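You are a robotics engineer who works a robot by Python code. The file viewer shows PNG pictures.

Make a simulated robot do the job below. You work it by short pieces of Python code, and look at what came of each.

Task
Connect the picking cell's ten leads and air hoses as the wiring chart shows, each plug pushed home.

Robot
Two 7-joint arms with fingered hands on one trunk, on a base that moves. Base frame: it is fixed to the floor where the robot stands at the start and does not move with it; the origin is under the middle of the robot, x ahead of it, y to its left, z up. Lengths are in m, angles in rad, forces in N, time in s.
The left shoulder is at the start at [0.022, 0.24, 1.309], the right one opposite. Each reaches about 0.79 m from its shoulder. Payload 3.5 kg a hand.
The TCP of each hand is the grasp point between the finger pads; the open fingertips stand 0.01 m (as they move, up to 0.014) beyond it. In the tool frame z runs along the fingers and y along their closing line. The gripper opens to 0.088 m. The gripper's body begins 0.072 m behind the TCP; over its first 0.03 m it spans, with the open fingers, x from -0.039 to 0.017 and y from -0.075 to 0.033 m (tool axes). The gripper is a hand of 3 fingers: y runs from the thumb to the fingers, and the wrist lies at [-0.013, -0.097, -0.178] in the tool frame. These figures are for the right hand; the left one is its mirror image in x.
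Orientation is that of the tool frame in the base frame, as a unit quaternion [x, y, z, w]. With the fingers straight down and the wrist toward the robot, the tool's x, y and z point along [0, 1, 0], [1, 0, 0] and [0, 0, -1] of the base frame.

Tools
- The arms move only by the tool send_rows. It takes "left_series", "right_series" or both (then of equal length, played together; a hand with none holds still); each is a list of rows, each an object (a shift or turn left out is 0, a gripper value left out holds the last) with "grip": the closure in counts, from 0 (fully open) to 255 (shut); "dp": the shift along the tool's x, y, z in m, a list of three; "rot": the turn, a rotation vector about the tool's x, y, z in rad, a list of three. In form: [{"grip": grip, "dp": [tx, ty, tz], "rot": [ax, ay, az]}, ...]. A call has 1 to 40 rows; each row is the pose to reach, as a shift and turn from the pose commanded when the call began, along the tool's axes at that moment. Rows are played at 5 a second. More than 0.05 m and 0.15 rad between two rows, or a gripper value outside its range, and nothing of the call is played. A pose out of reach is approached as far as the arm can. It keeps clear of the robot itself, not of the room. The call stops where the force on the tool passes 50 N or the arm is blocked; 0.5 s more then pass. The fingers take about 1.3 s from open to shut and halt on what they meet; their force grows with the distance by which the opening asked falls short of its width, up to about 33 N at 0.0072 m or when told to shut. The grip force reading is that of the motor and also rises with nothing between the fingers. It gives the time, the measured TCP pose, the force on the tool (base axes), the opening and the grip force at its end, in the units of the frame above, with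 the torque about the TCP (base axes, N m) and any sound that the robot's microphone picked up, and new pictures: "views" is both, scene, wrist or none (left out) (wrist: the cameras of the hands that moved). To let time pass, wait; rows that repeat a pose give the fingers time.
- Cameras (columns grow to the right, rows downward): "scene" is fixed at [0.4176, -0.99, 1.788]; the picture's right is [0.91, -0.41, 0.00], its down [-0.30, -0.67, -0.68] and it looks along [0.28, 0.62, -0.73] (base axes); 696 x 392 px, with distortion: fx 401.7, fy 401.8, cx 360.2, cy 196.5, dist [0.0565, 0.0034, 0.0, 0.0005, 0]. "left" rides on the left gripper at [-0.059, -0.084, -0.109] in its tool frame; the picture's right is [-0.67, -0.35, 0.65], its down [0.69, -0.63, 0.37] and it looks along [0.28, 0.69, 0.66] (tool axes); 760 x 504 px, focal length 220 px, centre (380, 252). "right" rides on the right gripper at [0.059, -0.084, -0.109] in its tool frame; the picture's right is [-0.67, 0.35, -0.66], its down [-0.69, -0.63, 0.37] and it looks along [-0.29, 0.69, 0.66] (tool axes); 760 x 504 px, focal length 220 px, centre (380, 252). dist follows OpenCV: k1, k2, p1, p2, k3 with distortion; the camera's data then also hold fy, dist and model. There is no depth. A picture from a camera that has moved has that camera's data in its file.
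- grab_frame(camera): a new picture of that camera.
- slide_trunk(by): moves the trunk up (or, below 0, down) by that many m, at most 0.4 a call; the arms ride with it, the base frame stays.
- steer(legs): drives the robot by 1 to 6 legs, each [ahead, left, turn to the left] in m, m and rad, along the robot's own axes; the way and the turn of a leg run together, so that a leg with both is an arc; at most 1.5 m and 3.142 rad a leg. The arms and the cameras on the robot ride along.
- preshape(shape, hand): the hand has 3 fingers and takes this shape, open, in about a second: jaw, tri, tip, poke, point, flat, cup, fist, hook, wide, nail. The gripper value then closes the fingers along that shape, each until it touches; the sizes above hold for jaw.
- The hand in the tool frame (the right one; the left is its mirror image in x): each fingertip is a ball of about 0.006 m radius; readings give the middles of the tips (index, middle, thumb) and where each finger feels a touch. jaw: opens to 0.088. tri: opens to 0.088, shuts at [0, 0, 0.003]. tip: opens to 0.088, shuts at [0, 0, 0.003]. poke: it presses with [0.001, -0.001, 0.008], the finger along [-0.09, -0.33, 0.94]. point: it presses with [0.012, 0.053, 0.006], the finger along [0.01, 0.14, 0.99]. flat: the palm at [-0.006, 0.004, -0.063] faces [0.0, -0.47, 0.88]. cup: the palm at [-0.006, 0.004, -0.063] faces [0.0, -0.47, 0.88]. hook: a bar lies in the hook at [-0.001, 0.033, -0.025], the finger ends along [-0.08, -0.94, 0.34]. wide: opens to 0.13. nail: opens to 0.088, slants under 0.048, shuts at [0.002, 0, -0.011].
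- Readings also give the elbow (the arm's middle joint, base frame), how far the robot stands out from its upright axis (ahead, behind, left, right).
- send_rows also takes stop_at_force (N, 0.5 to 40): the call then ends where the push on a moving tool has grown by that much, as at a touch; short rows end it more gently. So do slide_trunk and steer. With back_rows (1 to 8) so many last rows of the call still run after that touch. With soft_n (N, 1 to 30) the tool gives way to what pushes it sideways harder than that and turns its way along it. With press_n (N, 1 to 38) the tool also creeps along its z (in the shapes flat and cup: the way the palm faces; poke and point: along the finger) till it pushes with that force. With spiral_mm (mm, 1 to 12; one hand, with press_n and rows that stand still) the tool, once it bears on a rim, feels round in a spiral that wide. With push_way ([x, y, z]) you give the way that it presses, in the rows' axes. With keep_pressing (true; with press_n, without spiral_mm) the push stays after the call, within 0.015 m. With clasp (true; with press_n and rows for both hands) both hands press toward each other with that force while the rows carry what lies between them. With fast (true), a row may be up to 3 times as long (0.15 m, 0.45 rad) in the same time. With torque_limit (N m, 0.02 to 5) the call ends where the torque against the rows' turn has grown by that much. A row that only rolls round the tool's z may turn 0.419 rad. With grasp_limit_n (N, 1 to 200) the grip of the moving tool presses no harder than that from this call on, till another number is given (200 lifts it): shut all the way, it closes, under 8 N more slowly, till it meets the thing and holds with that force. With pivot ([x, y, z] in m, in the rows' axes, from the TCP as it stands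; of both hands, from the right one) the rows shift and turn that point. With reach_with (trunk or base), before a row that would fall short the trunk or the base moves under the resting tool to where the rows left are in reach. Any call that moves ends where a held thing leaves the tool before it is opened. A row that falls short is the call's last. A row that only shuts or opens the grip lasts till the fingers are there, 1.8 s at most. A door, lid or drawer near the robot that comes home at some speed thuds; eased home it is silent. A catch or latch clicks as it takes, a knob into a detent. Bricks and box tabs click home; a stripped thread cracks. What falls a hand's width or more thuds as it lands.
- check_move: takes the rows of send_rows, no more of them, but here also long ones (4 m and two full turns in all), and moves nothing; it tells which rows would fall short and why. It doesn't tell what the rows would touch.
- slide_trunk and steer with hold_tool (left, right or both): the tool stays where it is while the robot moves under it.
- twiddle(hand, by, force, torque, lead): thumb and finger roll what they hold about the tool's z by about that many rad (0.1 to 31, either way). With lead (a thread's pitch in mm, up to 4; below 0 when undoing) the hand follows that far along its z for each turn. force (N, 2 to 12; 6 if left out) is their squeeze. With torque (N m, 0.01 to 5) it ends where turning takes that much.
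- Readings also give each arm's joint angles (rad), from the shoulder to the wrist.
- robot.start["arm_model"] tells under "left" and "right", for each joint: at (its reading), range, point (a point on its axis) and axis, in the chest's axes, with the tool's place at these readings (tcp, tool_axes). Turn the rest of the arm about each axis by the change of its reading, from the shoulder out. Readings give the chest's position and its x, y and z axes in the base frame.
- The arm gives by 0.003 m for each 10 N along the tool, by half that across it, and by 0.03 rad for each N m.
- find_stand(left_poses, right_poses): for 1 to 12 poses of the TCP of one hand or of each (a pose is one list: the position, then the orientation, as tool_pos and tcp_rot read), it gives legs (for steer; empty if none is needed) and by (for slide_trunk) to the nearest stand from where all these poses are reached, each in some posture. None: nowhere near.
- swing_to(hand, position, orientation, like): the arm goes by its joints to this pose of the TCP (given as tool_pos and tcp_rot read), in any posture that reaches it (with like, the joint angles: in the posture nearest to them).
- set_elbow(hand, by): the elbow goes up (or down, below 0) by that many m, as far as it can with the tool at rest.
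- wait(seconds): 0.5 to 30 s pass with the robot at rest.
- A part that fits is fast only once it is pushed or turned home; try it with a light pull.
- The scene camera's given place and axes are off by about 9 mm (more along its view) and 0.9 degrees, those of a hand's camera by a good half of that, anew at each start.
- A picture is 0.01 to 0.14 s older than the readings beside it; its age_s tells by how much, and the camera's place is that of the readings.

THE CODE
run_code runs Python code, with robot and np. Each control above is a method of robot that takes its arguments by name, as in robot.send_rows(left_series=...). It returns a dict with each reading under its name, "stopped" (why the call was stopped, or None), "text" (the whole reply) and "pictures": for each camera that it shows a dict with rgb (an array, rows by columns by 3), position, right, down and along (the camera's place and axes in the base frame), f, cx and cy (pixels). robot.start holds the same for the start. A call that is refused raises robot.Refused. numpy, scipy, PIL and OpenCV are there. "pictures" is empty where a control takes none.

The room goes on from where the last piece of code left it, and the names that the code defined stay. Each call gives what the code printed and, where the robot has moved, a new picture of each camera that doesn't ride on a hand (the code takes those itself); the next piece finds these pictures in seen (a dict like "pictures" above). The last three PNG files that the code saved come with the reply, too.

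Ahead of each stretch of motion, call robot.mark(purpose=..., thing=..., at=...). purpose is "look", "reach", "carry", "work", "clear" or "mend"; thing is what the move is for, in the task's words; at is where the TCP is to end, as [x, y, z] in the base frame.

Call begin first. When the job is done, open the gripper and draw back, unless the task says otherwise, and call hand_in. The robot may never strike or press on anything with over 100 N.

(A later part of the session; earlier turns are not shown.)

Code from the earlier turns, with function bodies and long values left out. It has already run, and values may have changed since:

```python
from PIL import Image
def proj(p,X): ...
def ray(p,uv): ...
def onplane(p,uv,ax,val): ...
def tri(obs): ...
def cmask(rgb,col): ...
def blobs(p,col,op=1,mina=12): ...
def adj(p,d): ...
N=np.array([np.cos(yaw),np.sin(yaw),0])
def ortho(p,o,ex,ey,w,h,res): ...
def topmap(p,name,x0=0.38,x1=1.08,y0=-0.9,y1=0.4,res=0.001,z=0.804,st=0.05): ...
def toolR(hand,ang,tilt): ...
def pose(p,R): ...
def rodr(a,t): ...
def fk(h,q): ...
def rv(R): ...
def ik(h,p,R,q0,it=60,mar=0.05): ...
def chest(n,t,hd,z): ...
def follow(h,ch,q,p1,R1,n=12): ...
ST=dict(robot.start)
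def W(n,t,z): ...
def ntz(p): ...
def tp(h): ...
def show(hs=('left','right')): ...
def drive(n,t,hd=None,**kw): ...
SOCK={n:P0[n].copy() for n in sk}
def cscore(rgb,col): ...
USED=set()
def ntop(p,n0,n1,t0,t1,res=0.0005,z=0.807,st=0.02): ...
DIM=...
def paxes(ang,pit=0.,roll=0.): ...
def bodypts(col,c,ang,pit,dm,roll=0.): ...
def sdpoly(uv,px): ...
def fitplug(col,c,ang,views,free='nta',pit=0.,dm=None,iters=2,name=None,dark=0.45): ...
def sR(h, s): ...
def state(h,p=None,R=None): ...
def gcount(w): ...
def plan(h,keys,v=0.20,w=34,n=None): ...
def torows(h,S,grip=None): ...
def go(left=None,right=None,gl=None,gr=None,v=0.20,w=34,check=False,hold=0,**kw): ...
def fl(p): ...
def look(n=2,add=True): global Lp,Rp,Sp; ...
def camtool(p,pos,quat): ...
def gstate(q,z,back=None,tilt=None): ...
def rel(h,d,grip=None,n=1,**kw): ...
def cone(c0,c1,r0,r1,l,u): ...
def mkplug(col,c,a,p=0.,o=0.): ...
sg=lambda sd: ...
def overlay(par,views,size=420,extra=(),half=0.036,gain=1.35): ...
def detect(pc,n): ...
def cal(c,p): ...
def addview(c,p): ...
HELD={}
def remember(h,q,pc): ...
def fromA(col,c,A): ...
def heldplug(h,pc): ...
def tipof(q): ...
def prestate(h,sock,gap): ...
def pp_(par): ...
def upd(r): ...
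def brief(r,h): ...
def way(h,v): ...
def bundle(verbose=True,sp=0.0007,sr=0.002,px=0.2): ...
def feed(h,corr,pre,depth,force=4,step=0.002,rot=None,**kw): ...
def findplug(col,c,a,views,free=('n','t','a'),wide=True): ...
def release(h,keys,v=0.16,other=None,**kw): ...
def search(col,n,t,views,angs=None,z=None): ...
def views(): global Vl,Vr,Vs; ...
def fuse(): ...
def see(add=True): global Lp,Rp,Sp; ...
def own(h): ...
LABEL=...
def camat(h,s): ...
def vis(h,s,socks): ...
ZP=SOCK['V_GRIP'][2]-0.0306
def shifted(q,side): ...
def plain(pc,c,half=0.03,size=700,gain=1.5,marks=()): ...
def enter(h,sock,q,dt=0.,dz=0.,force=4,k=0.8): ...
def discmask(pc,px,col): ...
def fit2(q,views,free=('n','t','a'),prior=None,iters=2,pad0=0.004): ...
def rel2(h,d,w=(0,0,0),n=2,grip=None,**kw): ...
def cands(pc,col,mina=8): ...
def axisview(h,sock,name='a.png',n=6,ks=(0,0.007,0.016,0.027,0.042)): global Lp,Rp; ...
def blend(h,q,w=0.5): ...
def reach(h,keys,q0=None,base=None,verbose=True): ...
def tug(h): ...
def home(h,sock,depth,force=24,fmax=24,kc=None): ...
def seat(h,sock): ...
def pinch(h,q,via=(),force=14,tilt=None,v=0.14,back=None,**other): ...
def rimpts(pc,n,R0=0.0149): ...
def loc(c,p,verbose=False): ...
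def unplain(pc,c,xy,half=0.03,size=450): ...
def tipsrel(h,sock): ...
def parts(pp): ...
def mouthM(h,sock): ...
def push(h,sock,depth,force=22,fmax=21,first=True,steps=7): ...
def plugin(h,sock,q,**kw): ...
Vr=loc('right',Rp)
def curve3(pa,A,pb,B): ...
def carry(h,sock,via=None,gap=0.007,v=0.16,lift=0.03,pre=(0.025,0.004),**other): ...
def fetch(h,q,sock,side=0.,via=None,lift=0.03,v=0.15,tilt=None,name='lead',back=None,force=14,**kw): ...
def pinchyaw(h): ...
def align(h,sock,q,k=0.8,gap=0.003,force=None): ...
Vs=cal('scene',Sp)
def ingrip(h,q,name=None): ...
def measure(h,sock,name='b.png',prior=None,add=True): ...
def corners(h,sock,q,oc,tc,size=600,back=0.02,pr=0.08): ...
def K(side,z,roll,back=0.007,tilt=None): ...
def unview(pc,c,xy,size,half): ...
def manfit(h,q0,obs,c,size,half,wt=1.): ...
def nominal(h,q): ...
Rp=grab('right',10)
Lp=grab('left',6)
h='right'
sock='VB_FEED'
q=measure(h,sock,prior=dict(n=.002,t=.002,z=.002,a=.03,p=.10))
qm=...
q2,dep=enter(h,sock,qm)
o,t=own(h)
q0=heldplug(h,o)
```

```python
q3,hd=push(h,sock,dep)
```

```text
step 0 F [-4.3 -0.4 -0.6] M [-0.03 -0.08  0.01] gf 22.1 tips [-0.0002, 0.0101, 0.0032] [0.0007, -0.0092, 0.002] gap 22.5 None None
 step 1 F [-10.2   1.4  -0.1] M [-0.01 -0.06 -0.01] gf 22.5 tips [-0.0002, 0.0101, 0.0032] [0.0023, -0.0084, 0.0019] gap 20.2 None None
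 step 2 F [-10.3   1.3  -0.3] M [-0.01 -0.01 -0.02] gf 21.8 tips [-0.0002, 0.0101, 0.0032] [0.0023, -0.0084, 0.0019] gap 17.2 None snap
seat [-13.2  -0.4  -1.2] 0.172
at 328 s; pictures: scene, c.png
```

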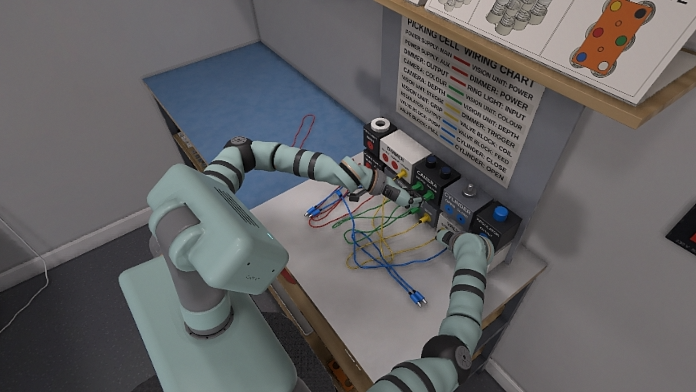

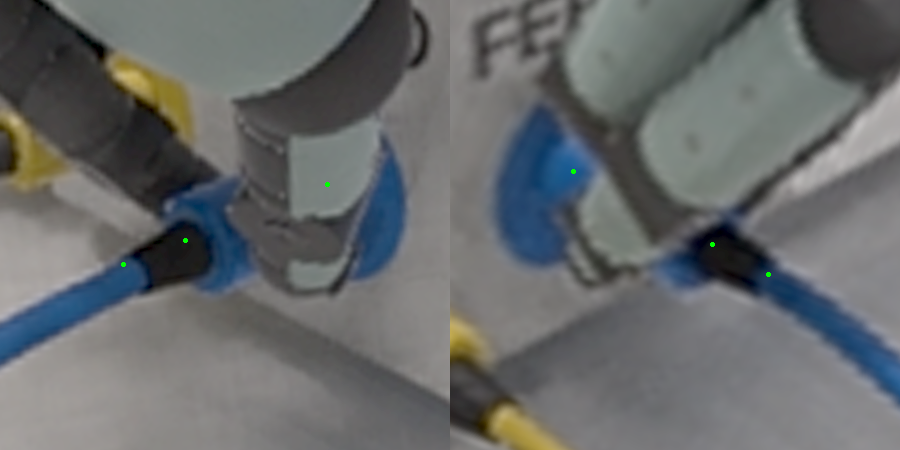

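```python
tug(h); USED.add(sock)
ks=[[0.735,-0.70,0.885,-25,0,32],[0.648,-0.703,0.855,-90,0,32]]; print(reach(h,ks))
robot.mark(purpose='clear',thing='blue plug in valve block FEED; on to the next hose',at=fl(W(*ks[-1][:3])))
r=release(h,ks,hold=1); print(r['stopped'],r.get('heard')); show()
see(); qa=fit2(mkplug('b',W(0.634,-0.729,ZP),np.radians(-89)),[Vr],pad0=0.002); qb=fit2(mkplug('b',W(0.619,-0.728,ZP),np.radians(-92)),[Vr],pad0=0.002); print(pp_(qa),pp_(qb))
Image.fromarray(np.hstack([np.array(overlay(q_,[Vr],size=600,half=0.045)) for q_ in (qa,qb)])).save('a.png'); Image.fromarray(np.hstack([Lp['rgb'],Rp['rgb']])).save('c.png')
```

```text
pull [ 3.9  0.7 -0.1] None
[  0.735  -0.7     0.885 -25.      0.     32.   ] err 0.0 q [ 1.11  0.46 -0.88  1.54  0.91 -1.26  0.2 ] elbow [ 0.47 -0.99  1.  ]
[  0.648  -0.703   0.855 -90.      0.     32.   ] err 0.0 q [ 0.9  -0.11 -0.67  1.39  0.47 -2.4   1.44] elbow [ 0.4  -0.85  0.93]
[np.float64(1.3058427970670178e-05), np.float64(1.3873244869638373e-05)]
None None
left ntz [ 0.7482 -0.5754  0.9987] F [-0.6  0.2 -0.4] w 0.0234 gf 0.1 elb [ 0.41 -0.26  1.1 ] q [ 1.16  1.08 -1.01  1.87  0.92 -0.56 -0.44]
right ntz [ 0.6461 -0.7034  0.8547] F [-0.3 -0.2 -0.4] w 0.0245 gf 0.1 elb [ 0.41 -0.86  0.94] q [ 0.94 -0.06 -0.74  1.4   0.61 -2.46  1.55]
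base [ 0.129 -0.703] 12.4 chest z 1.1454 t 336.4 stopped None
n 0.6329 t -0.7273 z 0.8060 a -90.7 p 0.0 o 0.0 rms 0.198 nv 1 n 0.6191 t -0.7260 z 0.8060 a -93.0 p 0.0 o 0.0 rms 0.187 nv 1
at 336 s; pictures: scene, a.png, c.png
```

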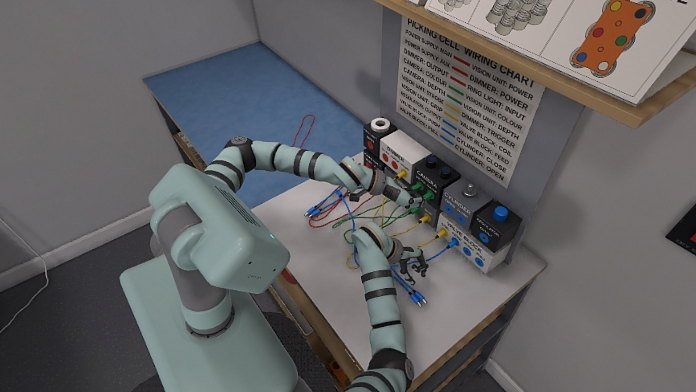

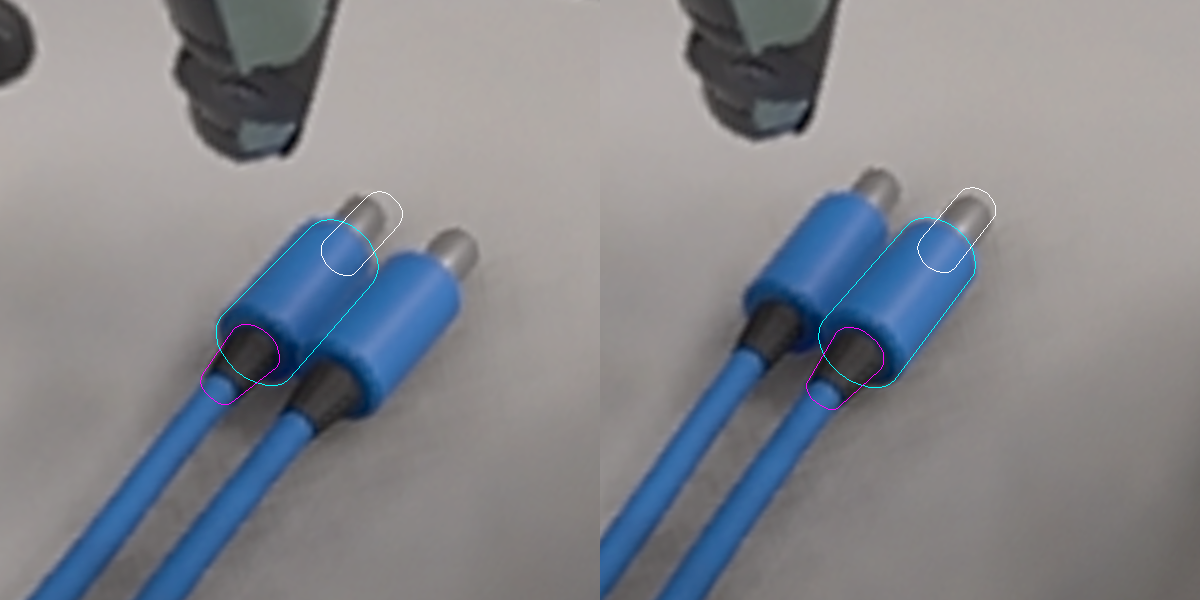

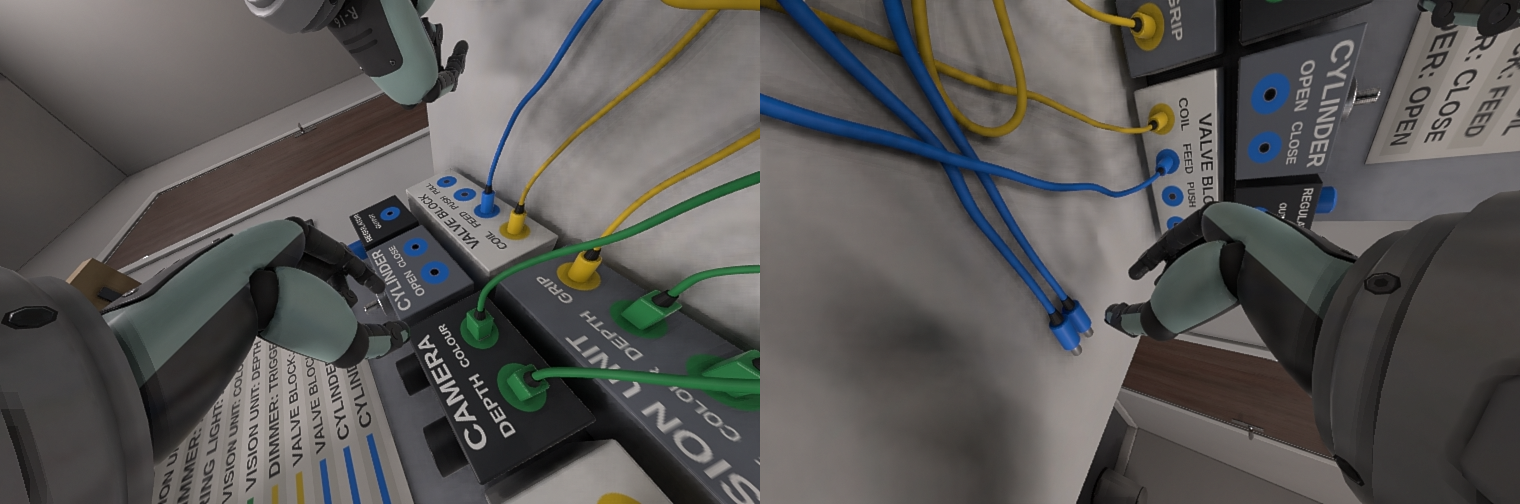

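```python
robot.mark(purpose='reach',thing='blue air hose plug (part it from its twin)',at=fl(W(0.652,-0.72,0.811)))
print(ST['right_fingertips'])
r=go(right=[[0.645,-0.7025,0.828,-90,0,32],[0.645,-0.7025,0.8115,-90,0,32],[0.652,-0.7025,0.811,-89,0,32],[0.661,-0.7025,0.811,-88,0,32]],v=0.06,hold=1); print(r['stopped'],ntz(ST[h+'_ft_force']).round(1),ST.get(h+'_touch'))
see(add=False); ntop(Vr,0.60,0.70,-0.78,-0.66,res=0.00015,st=0.01).save('a.png'); print(cands(Vr,'b'),state(h).round(4))
```

```text
[[0.0006, 0.0189, 0.0033], [-0.0077, -0.0031, -0.04], [0.0009, -0.0181, 0.0015]]
None [-0.2  0.   2.7] [None, None, [-0.0002, -0.0153, 0.0062]]
[([0.616, -0.591], 604), ([0.619, -0.625], 125), ([0.633, -0.639], 160), ([0.62, -0.683], 110), ([0.62, -0.733], 208)] [  0.6615  -0.7024   0.812  -88.3862   0.4534  32.1616]
at 338 s; pictures: scene, a.png
```

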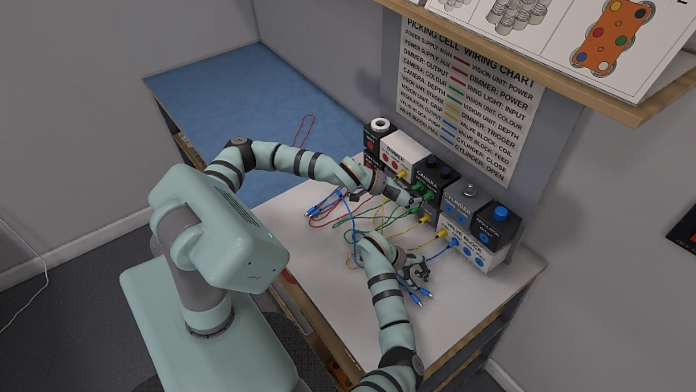

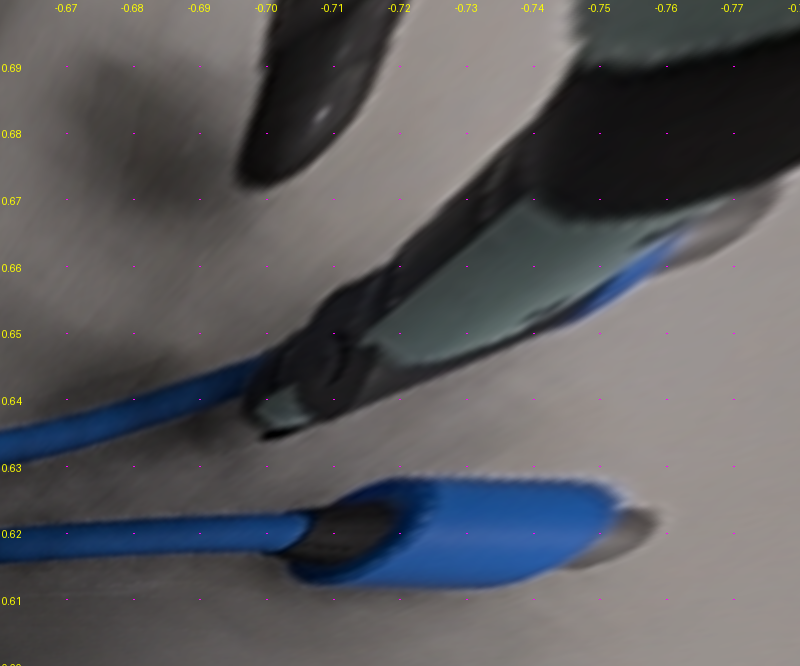

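```python
q=mkplug('b',W(0.651,-0.727,ZP),np.radians(-77))
r=go(right=[[0.657,-0.705,0.823,-85,0,32],gstate(q,0.834,back=0.010)],v=0.07,hold=1)
see(add=False); ntop(Vr,0.60,0.70,-0.78,-0.66,res=0.00015,st=0.01).save('a.png'); print(cands(Vr,'b'),state(h).round(4))
q=fit2(q,[Vr],iters=3); print(pp_(q)); overlay(q,[Vr],size=500).save('b.png')
```

```text
[([0.637, -0.601], 817), ([0.618, -0.647], 368), ([0.637, -0.655], 301), ([0.651, -0.73], 205), ([0.619, -0.73], 290)] [  0.6491  -0.718    0.8333 -76.6274   0.1773  31.8938]
n 0.6510 t -0.7286 z 0.8060 a -79.4 p 0.0 o 0.0 rms 0.093 nv 1
at 340 s; pictures: scene, a.png, b.png
```

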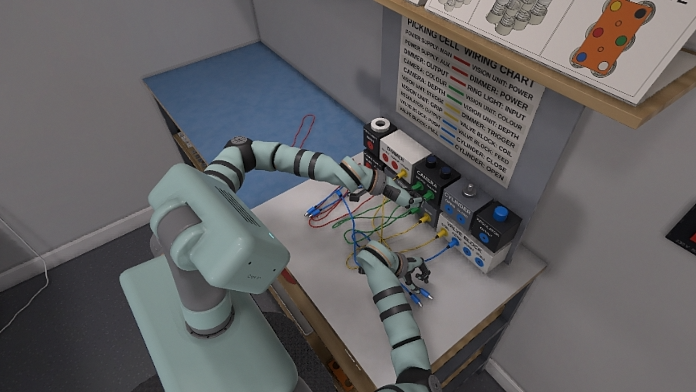

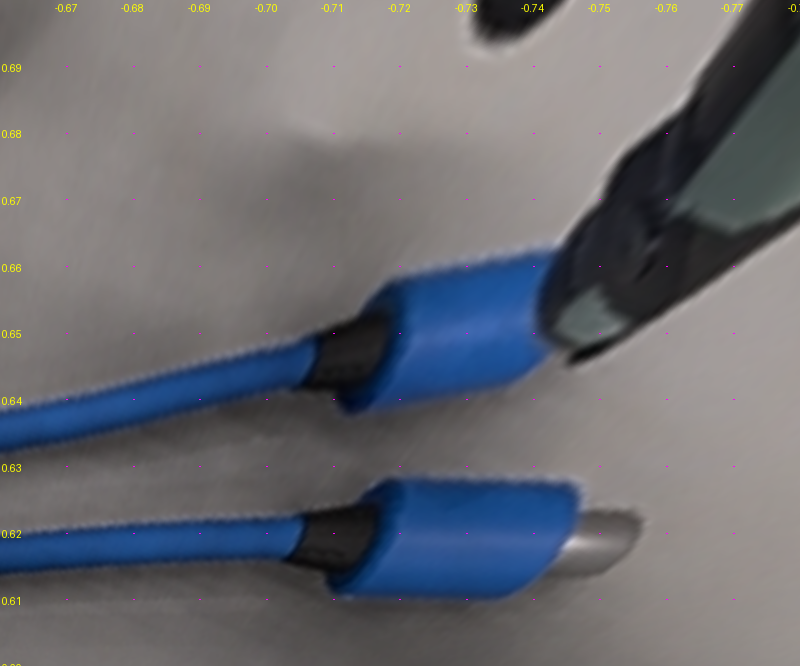

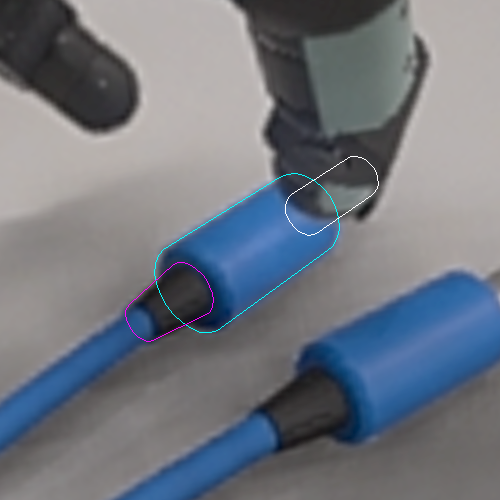

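```python
def take(h,q,side=0.,v=0.12,name='lead',tilt=None,back=None,via=()):
    robot.mark(purpose='reach',thing=name+' plug',at=fl(q['c']))
    ok=pinch(h,shifted(q,side),v=v,tilt=tilt,back=back,via=via)
    see(add=False); o,t=own(h); q0=nominal(h,q); q1=fit2(q0,[o],prior=dict(n=.001,t=.001,a=.004))
    if q1['rms']>0.2 or np.linalg.norm(q1['c']-q0['c'])>0.003: print('fit rejected',pp_(q1)); q1=q0
    remember(h,q1,o); print(ok,pp_(q1) if 'rms' in q1 else '',HELD[h]['ct'].round(4)); overlay(q1,[o],size=400).save('a.png'); return ok
def look(h,sock):
    q=measure(h,sock,prior=dict(n=.002,t=.002,z=.002,a=.03,p=.10)); print(tipsrel(h,sock)); overlay(q,own(h),size=600,extra=[SOCK[sock]],half=0.036).save('b.png'); return q
sock='VB_PULL'
if take(h,q,name='blue air hose'):
    robot.mark(purpose='carry',thing='blue air hose plug to '+LABEL[sock],at=fl(SOCK[sock]-0.035*N))
    r=carry(h,sock,via=[[0.675,-0.765,0.832,-55,0,32],[0.725,-0.782,0.838,-20,0,32]],gap=0.009,v=0.10,lift=0.010,pre=(0.016,0.002))
    q=look(h,sock)
```

```text
down [  0.6499  -0.7204   0.8095 -79.5935  -0.4277  31.7585] [ 0.3 -0.4  0.3] None
pressed 0.8095 [ 0.1 -0.8  3.6] [[0.0013, 0.0202, 0.0095], None, [0.0024, -0.0218, 0.0093]]
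shut 14.4 [[0.0004, 0.0102, 0.0045], [-0.0002, -0.0117, 0.0032]] [[0.0008, 0.0088, 0.0072], None, [0.0007, -0.0073, 0.0047]] None
True n 0.6500 t -0.7281 z 0.8060 a -79.6 p 0.0 o 0.0 rms 0.093 nv 1 [-0.0042 -0.001   0.0074]
carried [ 0.7751 -0.7628  0.8396  0.2503 -0.2583 31.3709] [-0.8 -0.  -0.9] [[0.0004, 0.0102, 0.0045], [0.0025, -0.011, 0.002]] 5.5 None None
pred n 0.7837 t -0.7629 z 0.8351 a 0.4 p -0.3 o -0.3 rms 0.000 nv  tip [-8.7  0.3 -1.7] ns 6 12 pinch yaw -8.0
fit  n 0.7827 t -0.7637 z 0.8346 a -9.3 p 2.1 o -0.3 rms 0.146 nv 2 tip [-10.1  -5.2  -1. ]
[[-42.6  11.   -1.3]
 [-45.6 -10.3  -0.1]]
at 347 s; pictures: scene, a.png, b.png
```

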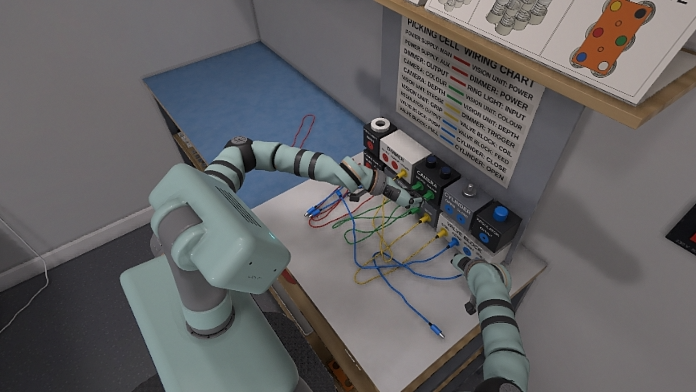

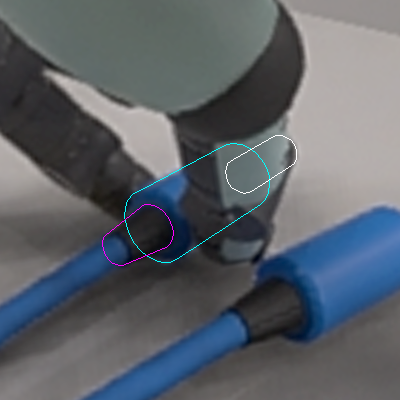

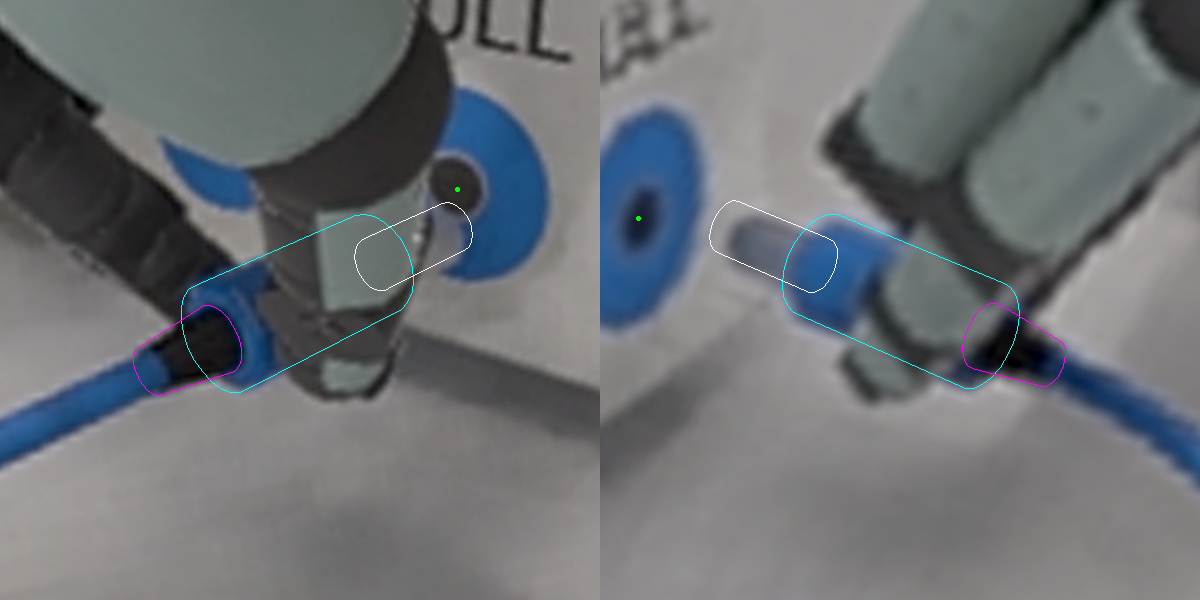

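```python
o,t=own(h); DIM['b']['pin']=0.014
qm=manfit(h,q,[(o,-0.0228,(152,372)),(o,-0.013,(213,340)),(o,0.027,(443,235)),(t,0.027,(138,242)),(t,0.013,(210,268)),(t,-0.0228,(447,362))],q['c'],600,0.036)
print(pp_(qm),(1000*ntz(tipof(qm)-SOCK[sock])).round(1))
overlay(qm,[o,t],size=600,extra=[SOCK[sock]],half=0.036).save('a.png')
if qm['rms']<0.6:
    q2,dep=enter(h,sock,qm); o,t=own(h); q0=heldplug(h,o); print(dep,(1000*ntz(tipof(q0)-SOCK[sock])).round(1),tipsrel(h,sock))
    overlay(q0,[o,t],size=600,extra=[SOCK[sock]],half=0.030).save('b.png')
```

```text
[-0.2  0.3  0.2  0.4 -0.2  0.1  0.1 -0.2 -0.1  0.7  0.4  0.4 -0.7 -0.4
 -0.4 -0.3 -0.1 -0.1 -0.2]
n 0.7829 t -0.7634 z 0.8342 a -8.9 p 0.8 o 0.0 rms 0.335 nv  [-10.9  -4.6  -2. ]
fed [ 2.9 -0.7  0.2] stopped in row 9 (ri None
pred n 0.8004 t -0.7647 z 0.8354 a -2.4 p 0.3 o 0.2 rms 0.000 nv  tip [ 7.  -2.9 -1. ] ns 1 12 pinch yaw 8.5
fit  n 0.8002 t -0.7647 z 0.8358 a 1.2 p 3.5 o 0.2 rms 0.144 nv 2 tip [ 6.7 -1.1  0.9]
0.006701896390652257 [ 7.  -2.9 -1. ] [[-28.6   7.4  -0.3]
 [-25.7 -11.5   2.4]]
at 349 s; pictures: scene, a.png, b.png
```

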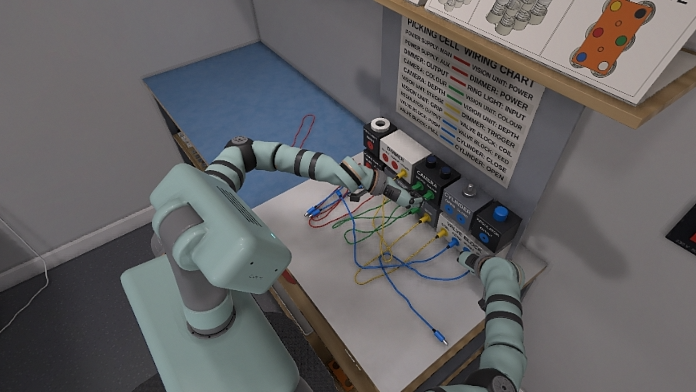

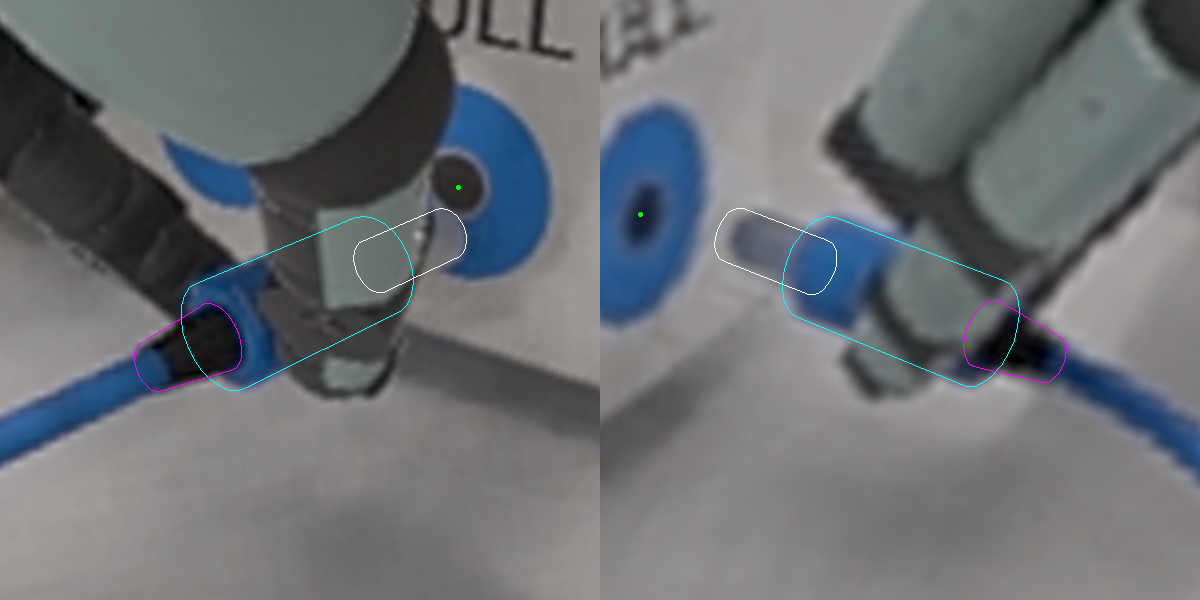

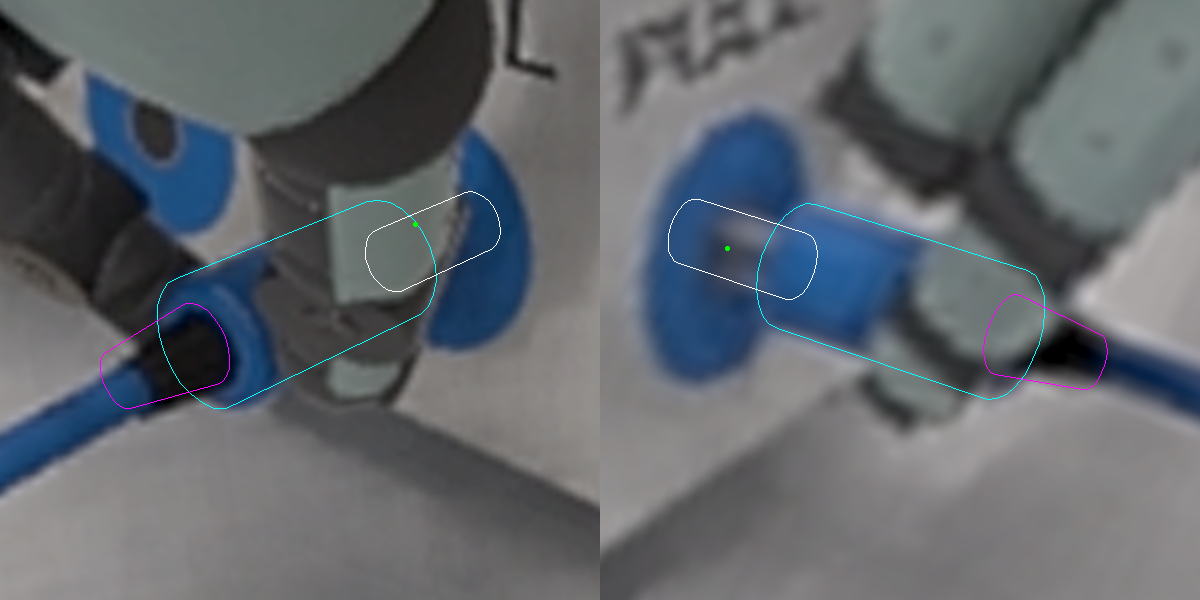

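```python
q3,hd=push(h,sock,dep,first=False)
Image.fromarray(plain(Vs,W(0.62,-0.6,0.82),half=0.3,size=800)).save('b.png'); print(cands(Vs,'b'))
```

```text
step 0 F [-3.3 -0.2  0.7] M [-0.04 -0.01 -0.02] gf 13.3 tips [0.0019, 0.0099, 0.0042] [0.0015, -0.0103, 0.0018] gap 25.4 None None
 step 1 F [-8.5  0.6 -0.2] M [ 0.01 -0.03 -0.01] gf 21.7 tips [0.0006, 0.0092, 0.0043] [0.0029, -0.0097, 0.003] gap 22.2 None None
 step 2 F [-13.2  -0.    0. ] M [ 0.01 -0.01  0.05] gf 22.1 tips [0.0006, 0.0092, 0.0043] [0.0033, -0.0096, 0.0023] gap 20.5 None None
 step 3 F [-14.3  -0.4   0.2] M [0.03 0.01 0.02] gf 22.1 tips [0.0006, 0.0092, 0.0043] [0.0036, -0.011, 0.0026] gap 17.4 None snap
seat [-13.7   0.9  -0.6] 0.125
[([0.684, -0.285], 133), ([0.574, -0.302], 501), ([0.597, -0.837], 225)]
at 353 s; pictures: scene, c.png, b.png
```

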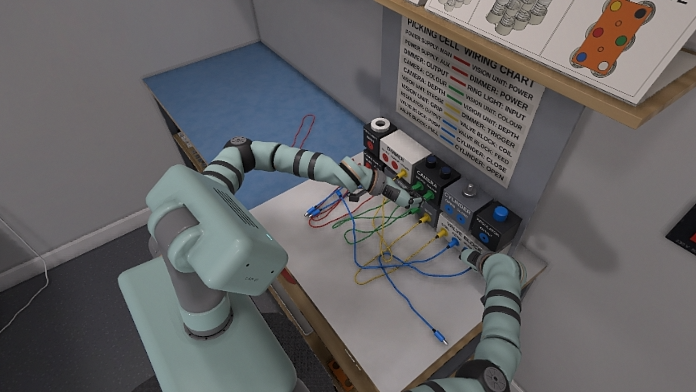

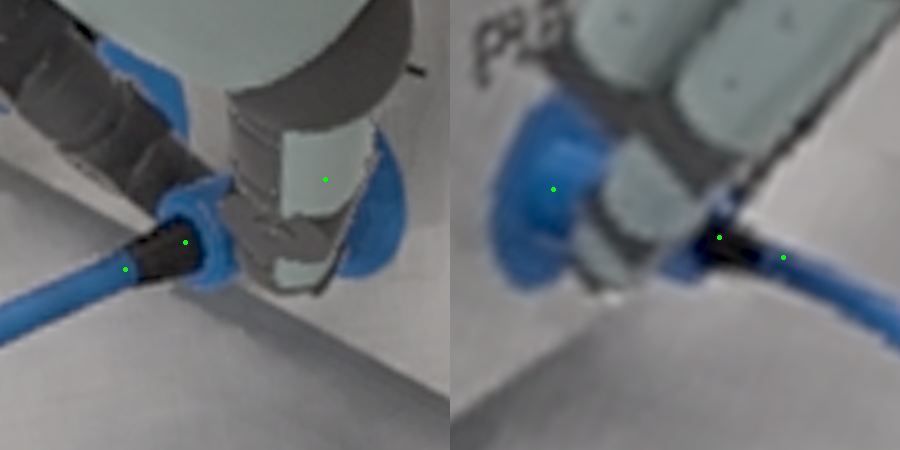

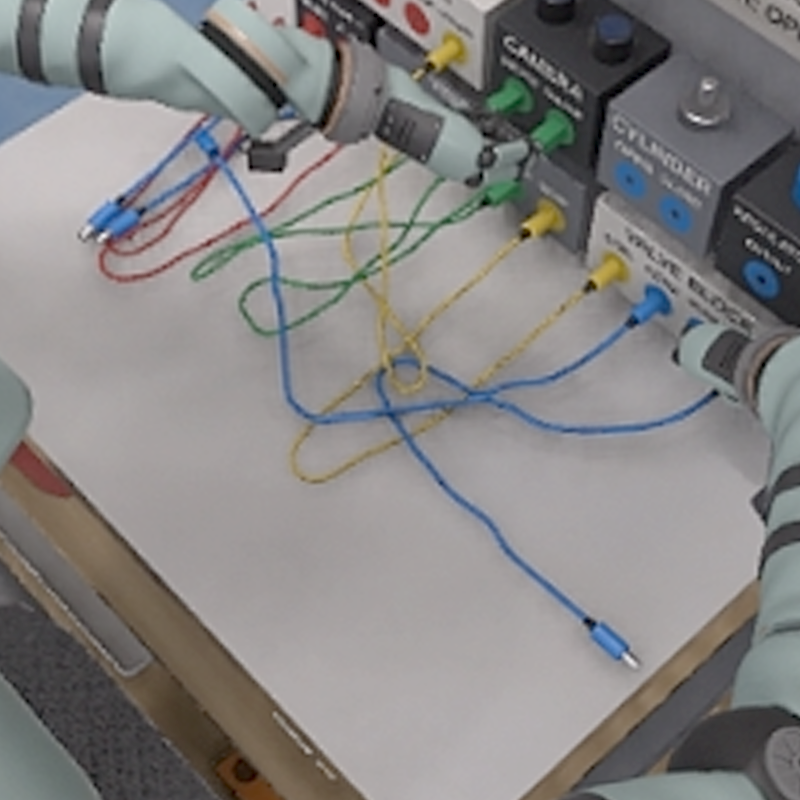

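```python
tug(h); USED.add(sock)
q=mkplug('b',W(0.597,-0.837,ZP),np.radians(-90))
ks=[[0.72,-0.79,0.885,-25,0,36],gstate(q,0.852,back=0.016,tilt=43)]; reach(h,ks)
OBSL2=[0.755,-0.485,0.995,0,0,62]; print(vis('left',OBSL2,['CY_OPEN']))
robot.mark(purpose='clear',thing='blue plug in valve block PULL; on to its other plug',at=fl(W(*ks[-1][:3])))
r=release(h,ks,other=dict(left=[OBSL2]),hold=1); print(r['stopped'],r.get('heard')); show()
see(); print(cands(Vr,'b')); q=findplug('b',q['c'],q['a'],[Vr]); print(pp_(q)); overlay(q,[Vr],size=500,half=0.05).save('a.png'); Image.fromarray(np.hstack([Lp['rgb'],Rp['rgb']])).save('c.png')
```

```text
pull [ 1.2 -0.7 -0.4] None
[  0.72   -0.79    0.885 -25.      0.     36.   ] err 0.0 q [ 1.21  0.85 -1.2   1.78  0.87 -1.01  0.39] elbow [ 0.46 -1.09  1.07]
[  0.597  -0.821   0.852 -90.      0.     43.   ] err 0.3 q [ 0.67  0.16 -0.76  1.82  0.65 -2.75  1.53] elbow [ 0.37 -0.94  0.89]
['CY_OPEN: px(394,216) margin 48 dist 0.29 ang 52']
None None
left ntz [ 0.7537 -0.4863  0.9957] F [-0.   0.3  0.1] w 0.0234 gf 0.1 elb [ 0.38 -0.22  1.16] q [ 1.26  1.33 -1.25  1.82  1.21 -0.2  -0.8 ]
right ntz [ 0.595  -0.8224  0.8515] F [ 0.   0.5 -0.1] w 0.0232 gf 0.1 elb [ 0.38 -0.96  0.9 ] q [ 0.71  0.21 -0.8   1.83  0.87 -2.89  1.72]
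base [ 0.129 -0.703] 12.4 chest z 1.1456 t 359.9 stopped None
[([0.597, -0.725], 485), ([0.597, -0.842], 230)]
n 0.5976 t -0.8377 z 0.8060 a -89.6 p 0.0 o 0.0 rms 0.093 nv 1
at 360 s; pictures: scene, a.png, c.png
```

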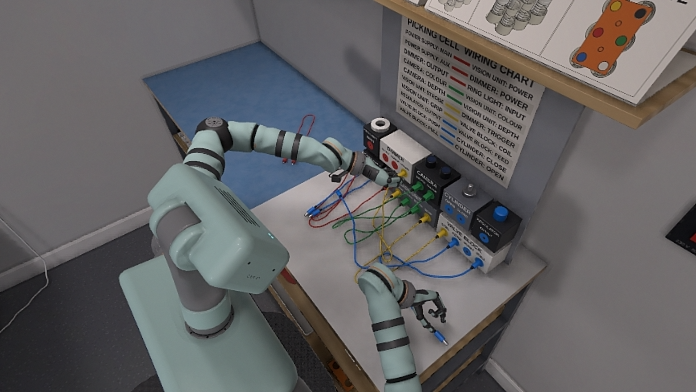

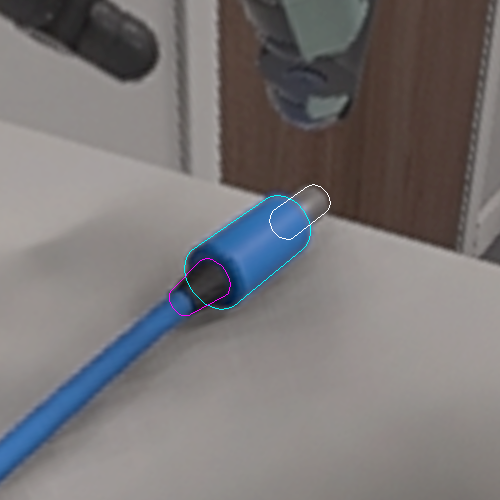

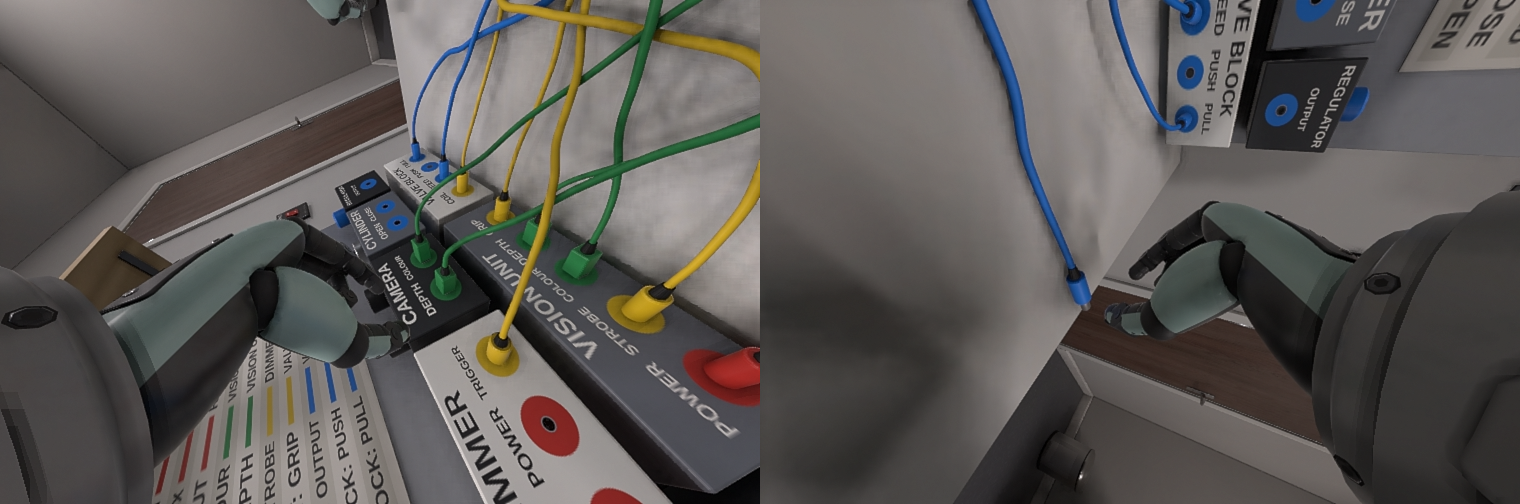

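```python
sock='CY_OPEN'
r=go(right=[gstate(q,0.830,tilt=40),gstate(q,0.8105,tilt=40)],check=True); reach(h,[gstate(q,0.8105,tilt=40),[0.62,-0.78,0.865,-60,0,42],[0.685,-0.665,0.925,-15,0,44],[0.775,-0.63,0.94,0,0,40]])
if 'short' not in r['text'] or 'no row' in r['text'].lower():
  if take(h,q,name='blue air hose',tilt=40):
    robot.mark(purpose='carry',thing='blue air hose plug to '+LABEL[sock],at=fl(SOCK[sock]-0.035*N))
    r=carry(h,sock,via=[[0.62,-0.785,0.865,-60,0,44],[0.69,-0.668,0.922,-15,0,46]],gap=0.011,v=0.12,lift=0.015,pre=(0.018,0.001))
    q=look(h,sock)
```

```text
4 rows: every row is in reach
right fingertips at the last pose, as now bent (base frame): [[0.784, -0.68, 0.807], [0.756, -0.663, 0.845], [0.747, -0.688, 0.808]]
[  0.598  -0.831   0.81  -89.63    0.     40.   ] err 0.1 q [ 0.72  0.31 -0.91  1.79  0.79 -2.62  1.7 ] elbow [ 0.38 -0.98  0.91]
[  0.62   -0.78    0.865 -60.      0.     42.   ] err 0.0 q [ 0.99  0.51 -1.12  1.98  0.83 -2.23  1.34] elbow [ 0.44 -1.02  0.98]
[  0.685  -0.665   0.925 -15.      0.     44.   ] err 0.0 q [ 1.36  0.6  -1.27  1.81  0.78 -1.19  0.49] elbow [ 0.49 -1.01  1.08]
[ 0.775 -0.63   0.94   0.     0.    40.   ] err 0.2 q [ 1.57  0.5  -1.37  1.25  1.37 -0.63 -0.38] elbow [ 0.51 -0.96  1.13]
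down [  0.5982  -0.8301   0.811  -89.8381   0.2535  40.3774] [-1.   0.5 -0.5] None
pressed 0.8097 [-0.2 -0.7  1.6] [[0.0026, 0.0208, 0.0109], None, [0.0016, -0.0225, 0.0099]]
shut 13.6 [[0.0006, 0.0086, 0.0042], [0.0004, -0.0125, 0.0015]] [[0.0014, 0.0057, 0.0043], None, [0.0012, -0.0077, 0.0026]] None
True n 0.5970 t -0.8378 z 0.8060 a -89.7 p 0.0 o 0.0 rms 0.139 nv 1 [-0.0031 -0.001   0.0079]
carried [ 0.7737 -0.6296  0.9399 -0.0023  0.5325 40.3203] [-0.5 -1.2  0.7] [[0.0006, 0.0086, 0.0042], [-0.0006, -0.0122, 0.0031]] 6.7 None None
pred n 0.7816 t -0.6306 z 0.9346 a 0.0 p -0.1 o 0.2 rms 0.000 nv  tip [-12.2  -1.5  -1.7] ns 13 13 pinch yaw 0.5
fit  n 0.7815 t -0.6296 z 0.9354 a 5.8 p 13.7 o 0.2 rms 0.126 nv 2 tip [-13.2   2.2   5.6]
[[-44.6   8.2  -0.8]
 [-44.5 -12.6   0.6]]
at 368 s; pictures: scene, a.png, b.png
```

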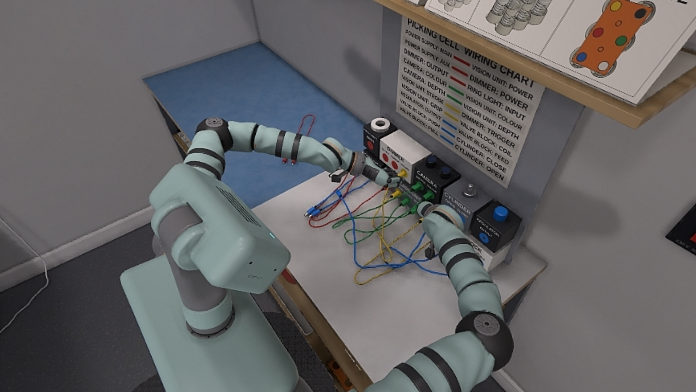

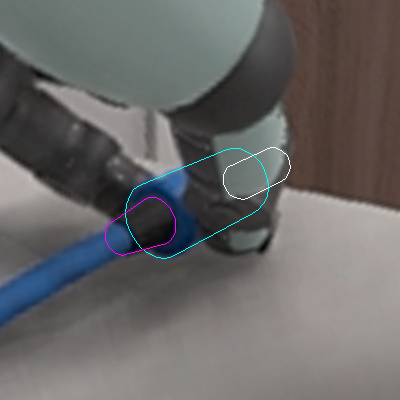

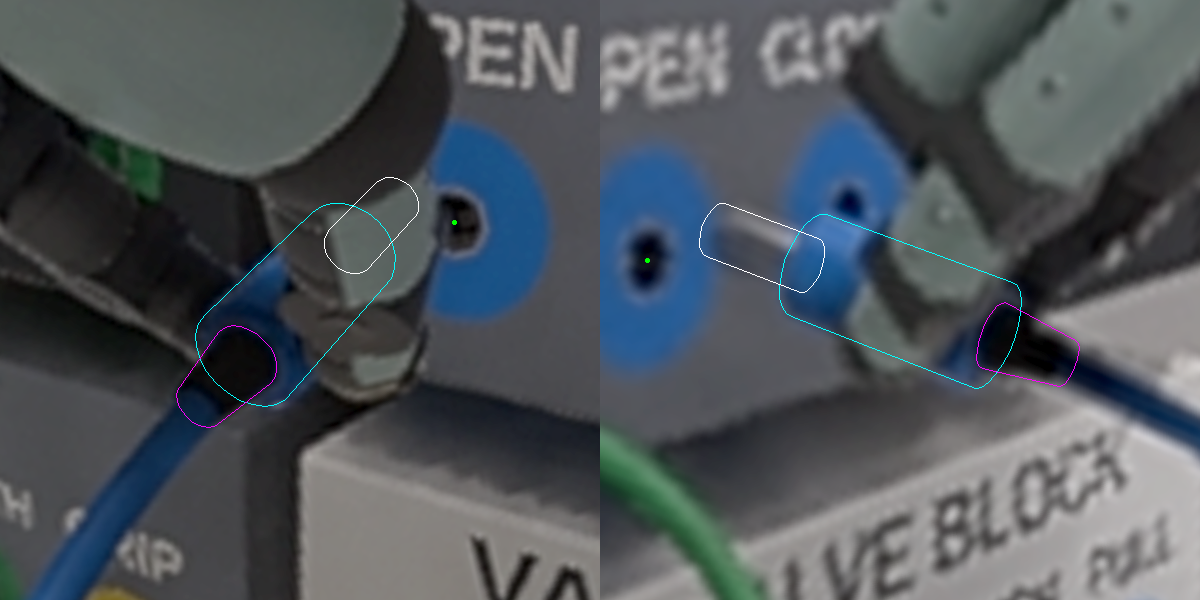

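```python
o,t=own(h)
qm=manfit(h,q,[(o,-0.0228,(197,407)),(o,-0.013,(243,362)),(t,0.027,(122,236)),(t,0.013,(207,262)),(t,-0.0228,(462,363))],q['c'],600,0.036)
print(pp_(qm),(1000*ntz(tipof(qm)-SOCK[sock])).round(1))
robot.mark(purpose='work',thing='plug into '+LABEL[sock],at=fl(SOCK[sock]-0.018*N))
r=align(h,sock,qm,k=0.95,gap=0.0035)
def look2(h,sock):
    see(add=False); o,t=own(h); q0=heldplug(h,o); print('pred',pp_(q0),(1000*ntz(tipof(q0)-SOCK[sock])).round(1),tipsrel(h,sock))
    overlay(q0,[o,t],size=600,extra=[SOCK[sock]],half=0.036).save('b.png'); return q0
q0=look2(h,sock)
```

```text
[ 0.2 -0.   0.2  0.6 -0.3  0.4  0.1  0.   0.4 -0.5 -0.4 -0.7 -0.2 -0.1
 -0.2 -0.7]
n 0.7820 t -0.6303 z 0.9350 a 3.0 p 13.1 o 0.0 rms 0.376 nv  [-12.5   0.2   4.9]
F [ 0.1 -1.1 -0.2] M [0.01 0.01 0.01] gf 6.3 [[0.0006, 0.0086, 0.0042], [-0.0002, -0.0123, 0.0024]]  HEARD None
pred n 0.7904 t -0.6287 z 0.9364 a 0.4 p 0.6 o 0.4 rms 0.000 nv  [-3.4  0.7  0.5] [[-35.6  10.    1.8]
 [-36.7 -10.9   3.6]]
at 369 s; pictures: scene, b.png
```

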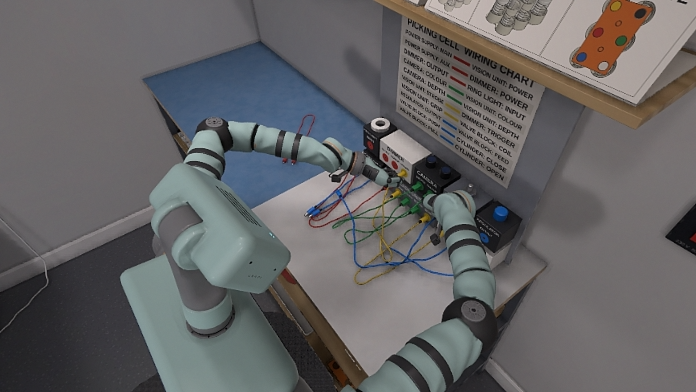

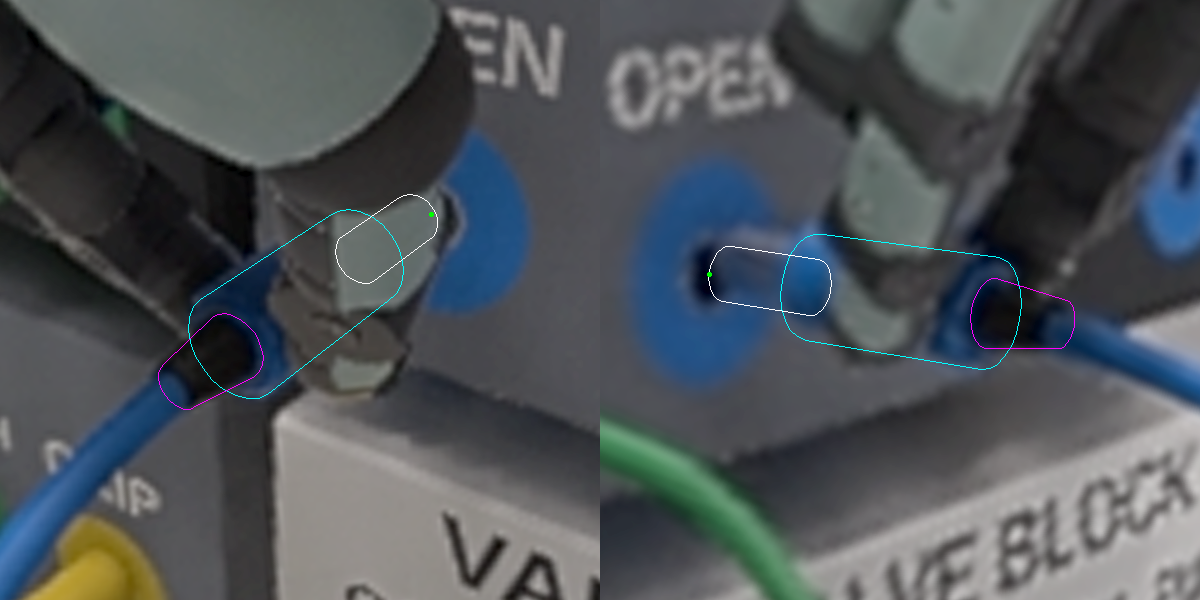

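```python
o,t=own(h)
qm=manfit(h,q0,[(o,-0.0228,(179,388)),(o,-0.013,(229,347)),(t,0.027,(124,262)),(t,0.013,(210,276)),(t,-0.0228,(459,328))],q0['c'],600,0.036)
print(pp_(qm),(1000*ntz(tipof(qm)-SOCK[sock])).round(1))
q2,dep=enter(h,sock,qm); q0=look2(h,sock); print(dep)
```

```text
[ 0.  -0.1 -0.   0.5 -0.4  0.1 -0.  -0.1  0.2 -0.2 -0.2 -0.3 -0.1 -0.1
  0.1 -0.9]
n 0.7906 t -0.6286 z 0.9370 a 0.6 p 3.1 o 0.0 rms 0.302 nv  [-3.3  0.8  2.2]
fed [ 0.6 -0.7  0.5] stopped in row 7 (ri None
pred n 0.7973 t -0.6290 z 0.9348 a -0.2 p 0.5 o -0.1 rms 0.000 nv  tip [ 3.5  0.  -1.2] ns 14 13 pinch yaw -4.8
fit  n 0.7958 t -0.6278 z 0.9349 a 4.4 p 2.4 o -0.1 rms 0.125 nv 2 tip [ 1.9  3.3 -0.2]
pred n 0.7973 t -0.6288 z 0.9346 a -0.2 p 0.5 o -0.1 rms 0.000 nv  [ 3.4  0.2 -1.4] [[-30.2  10.1  -0.7]
 [-32.  -10.6   1.4]]
0.001867145616074642
at 372 s; pictures: scene, b.png
```

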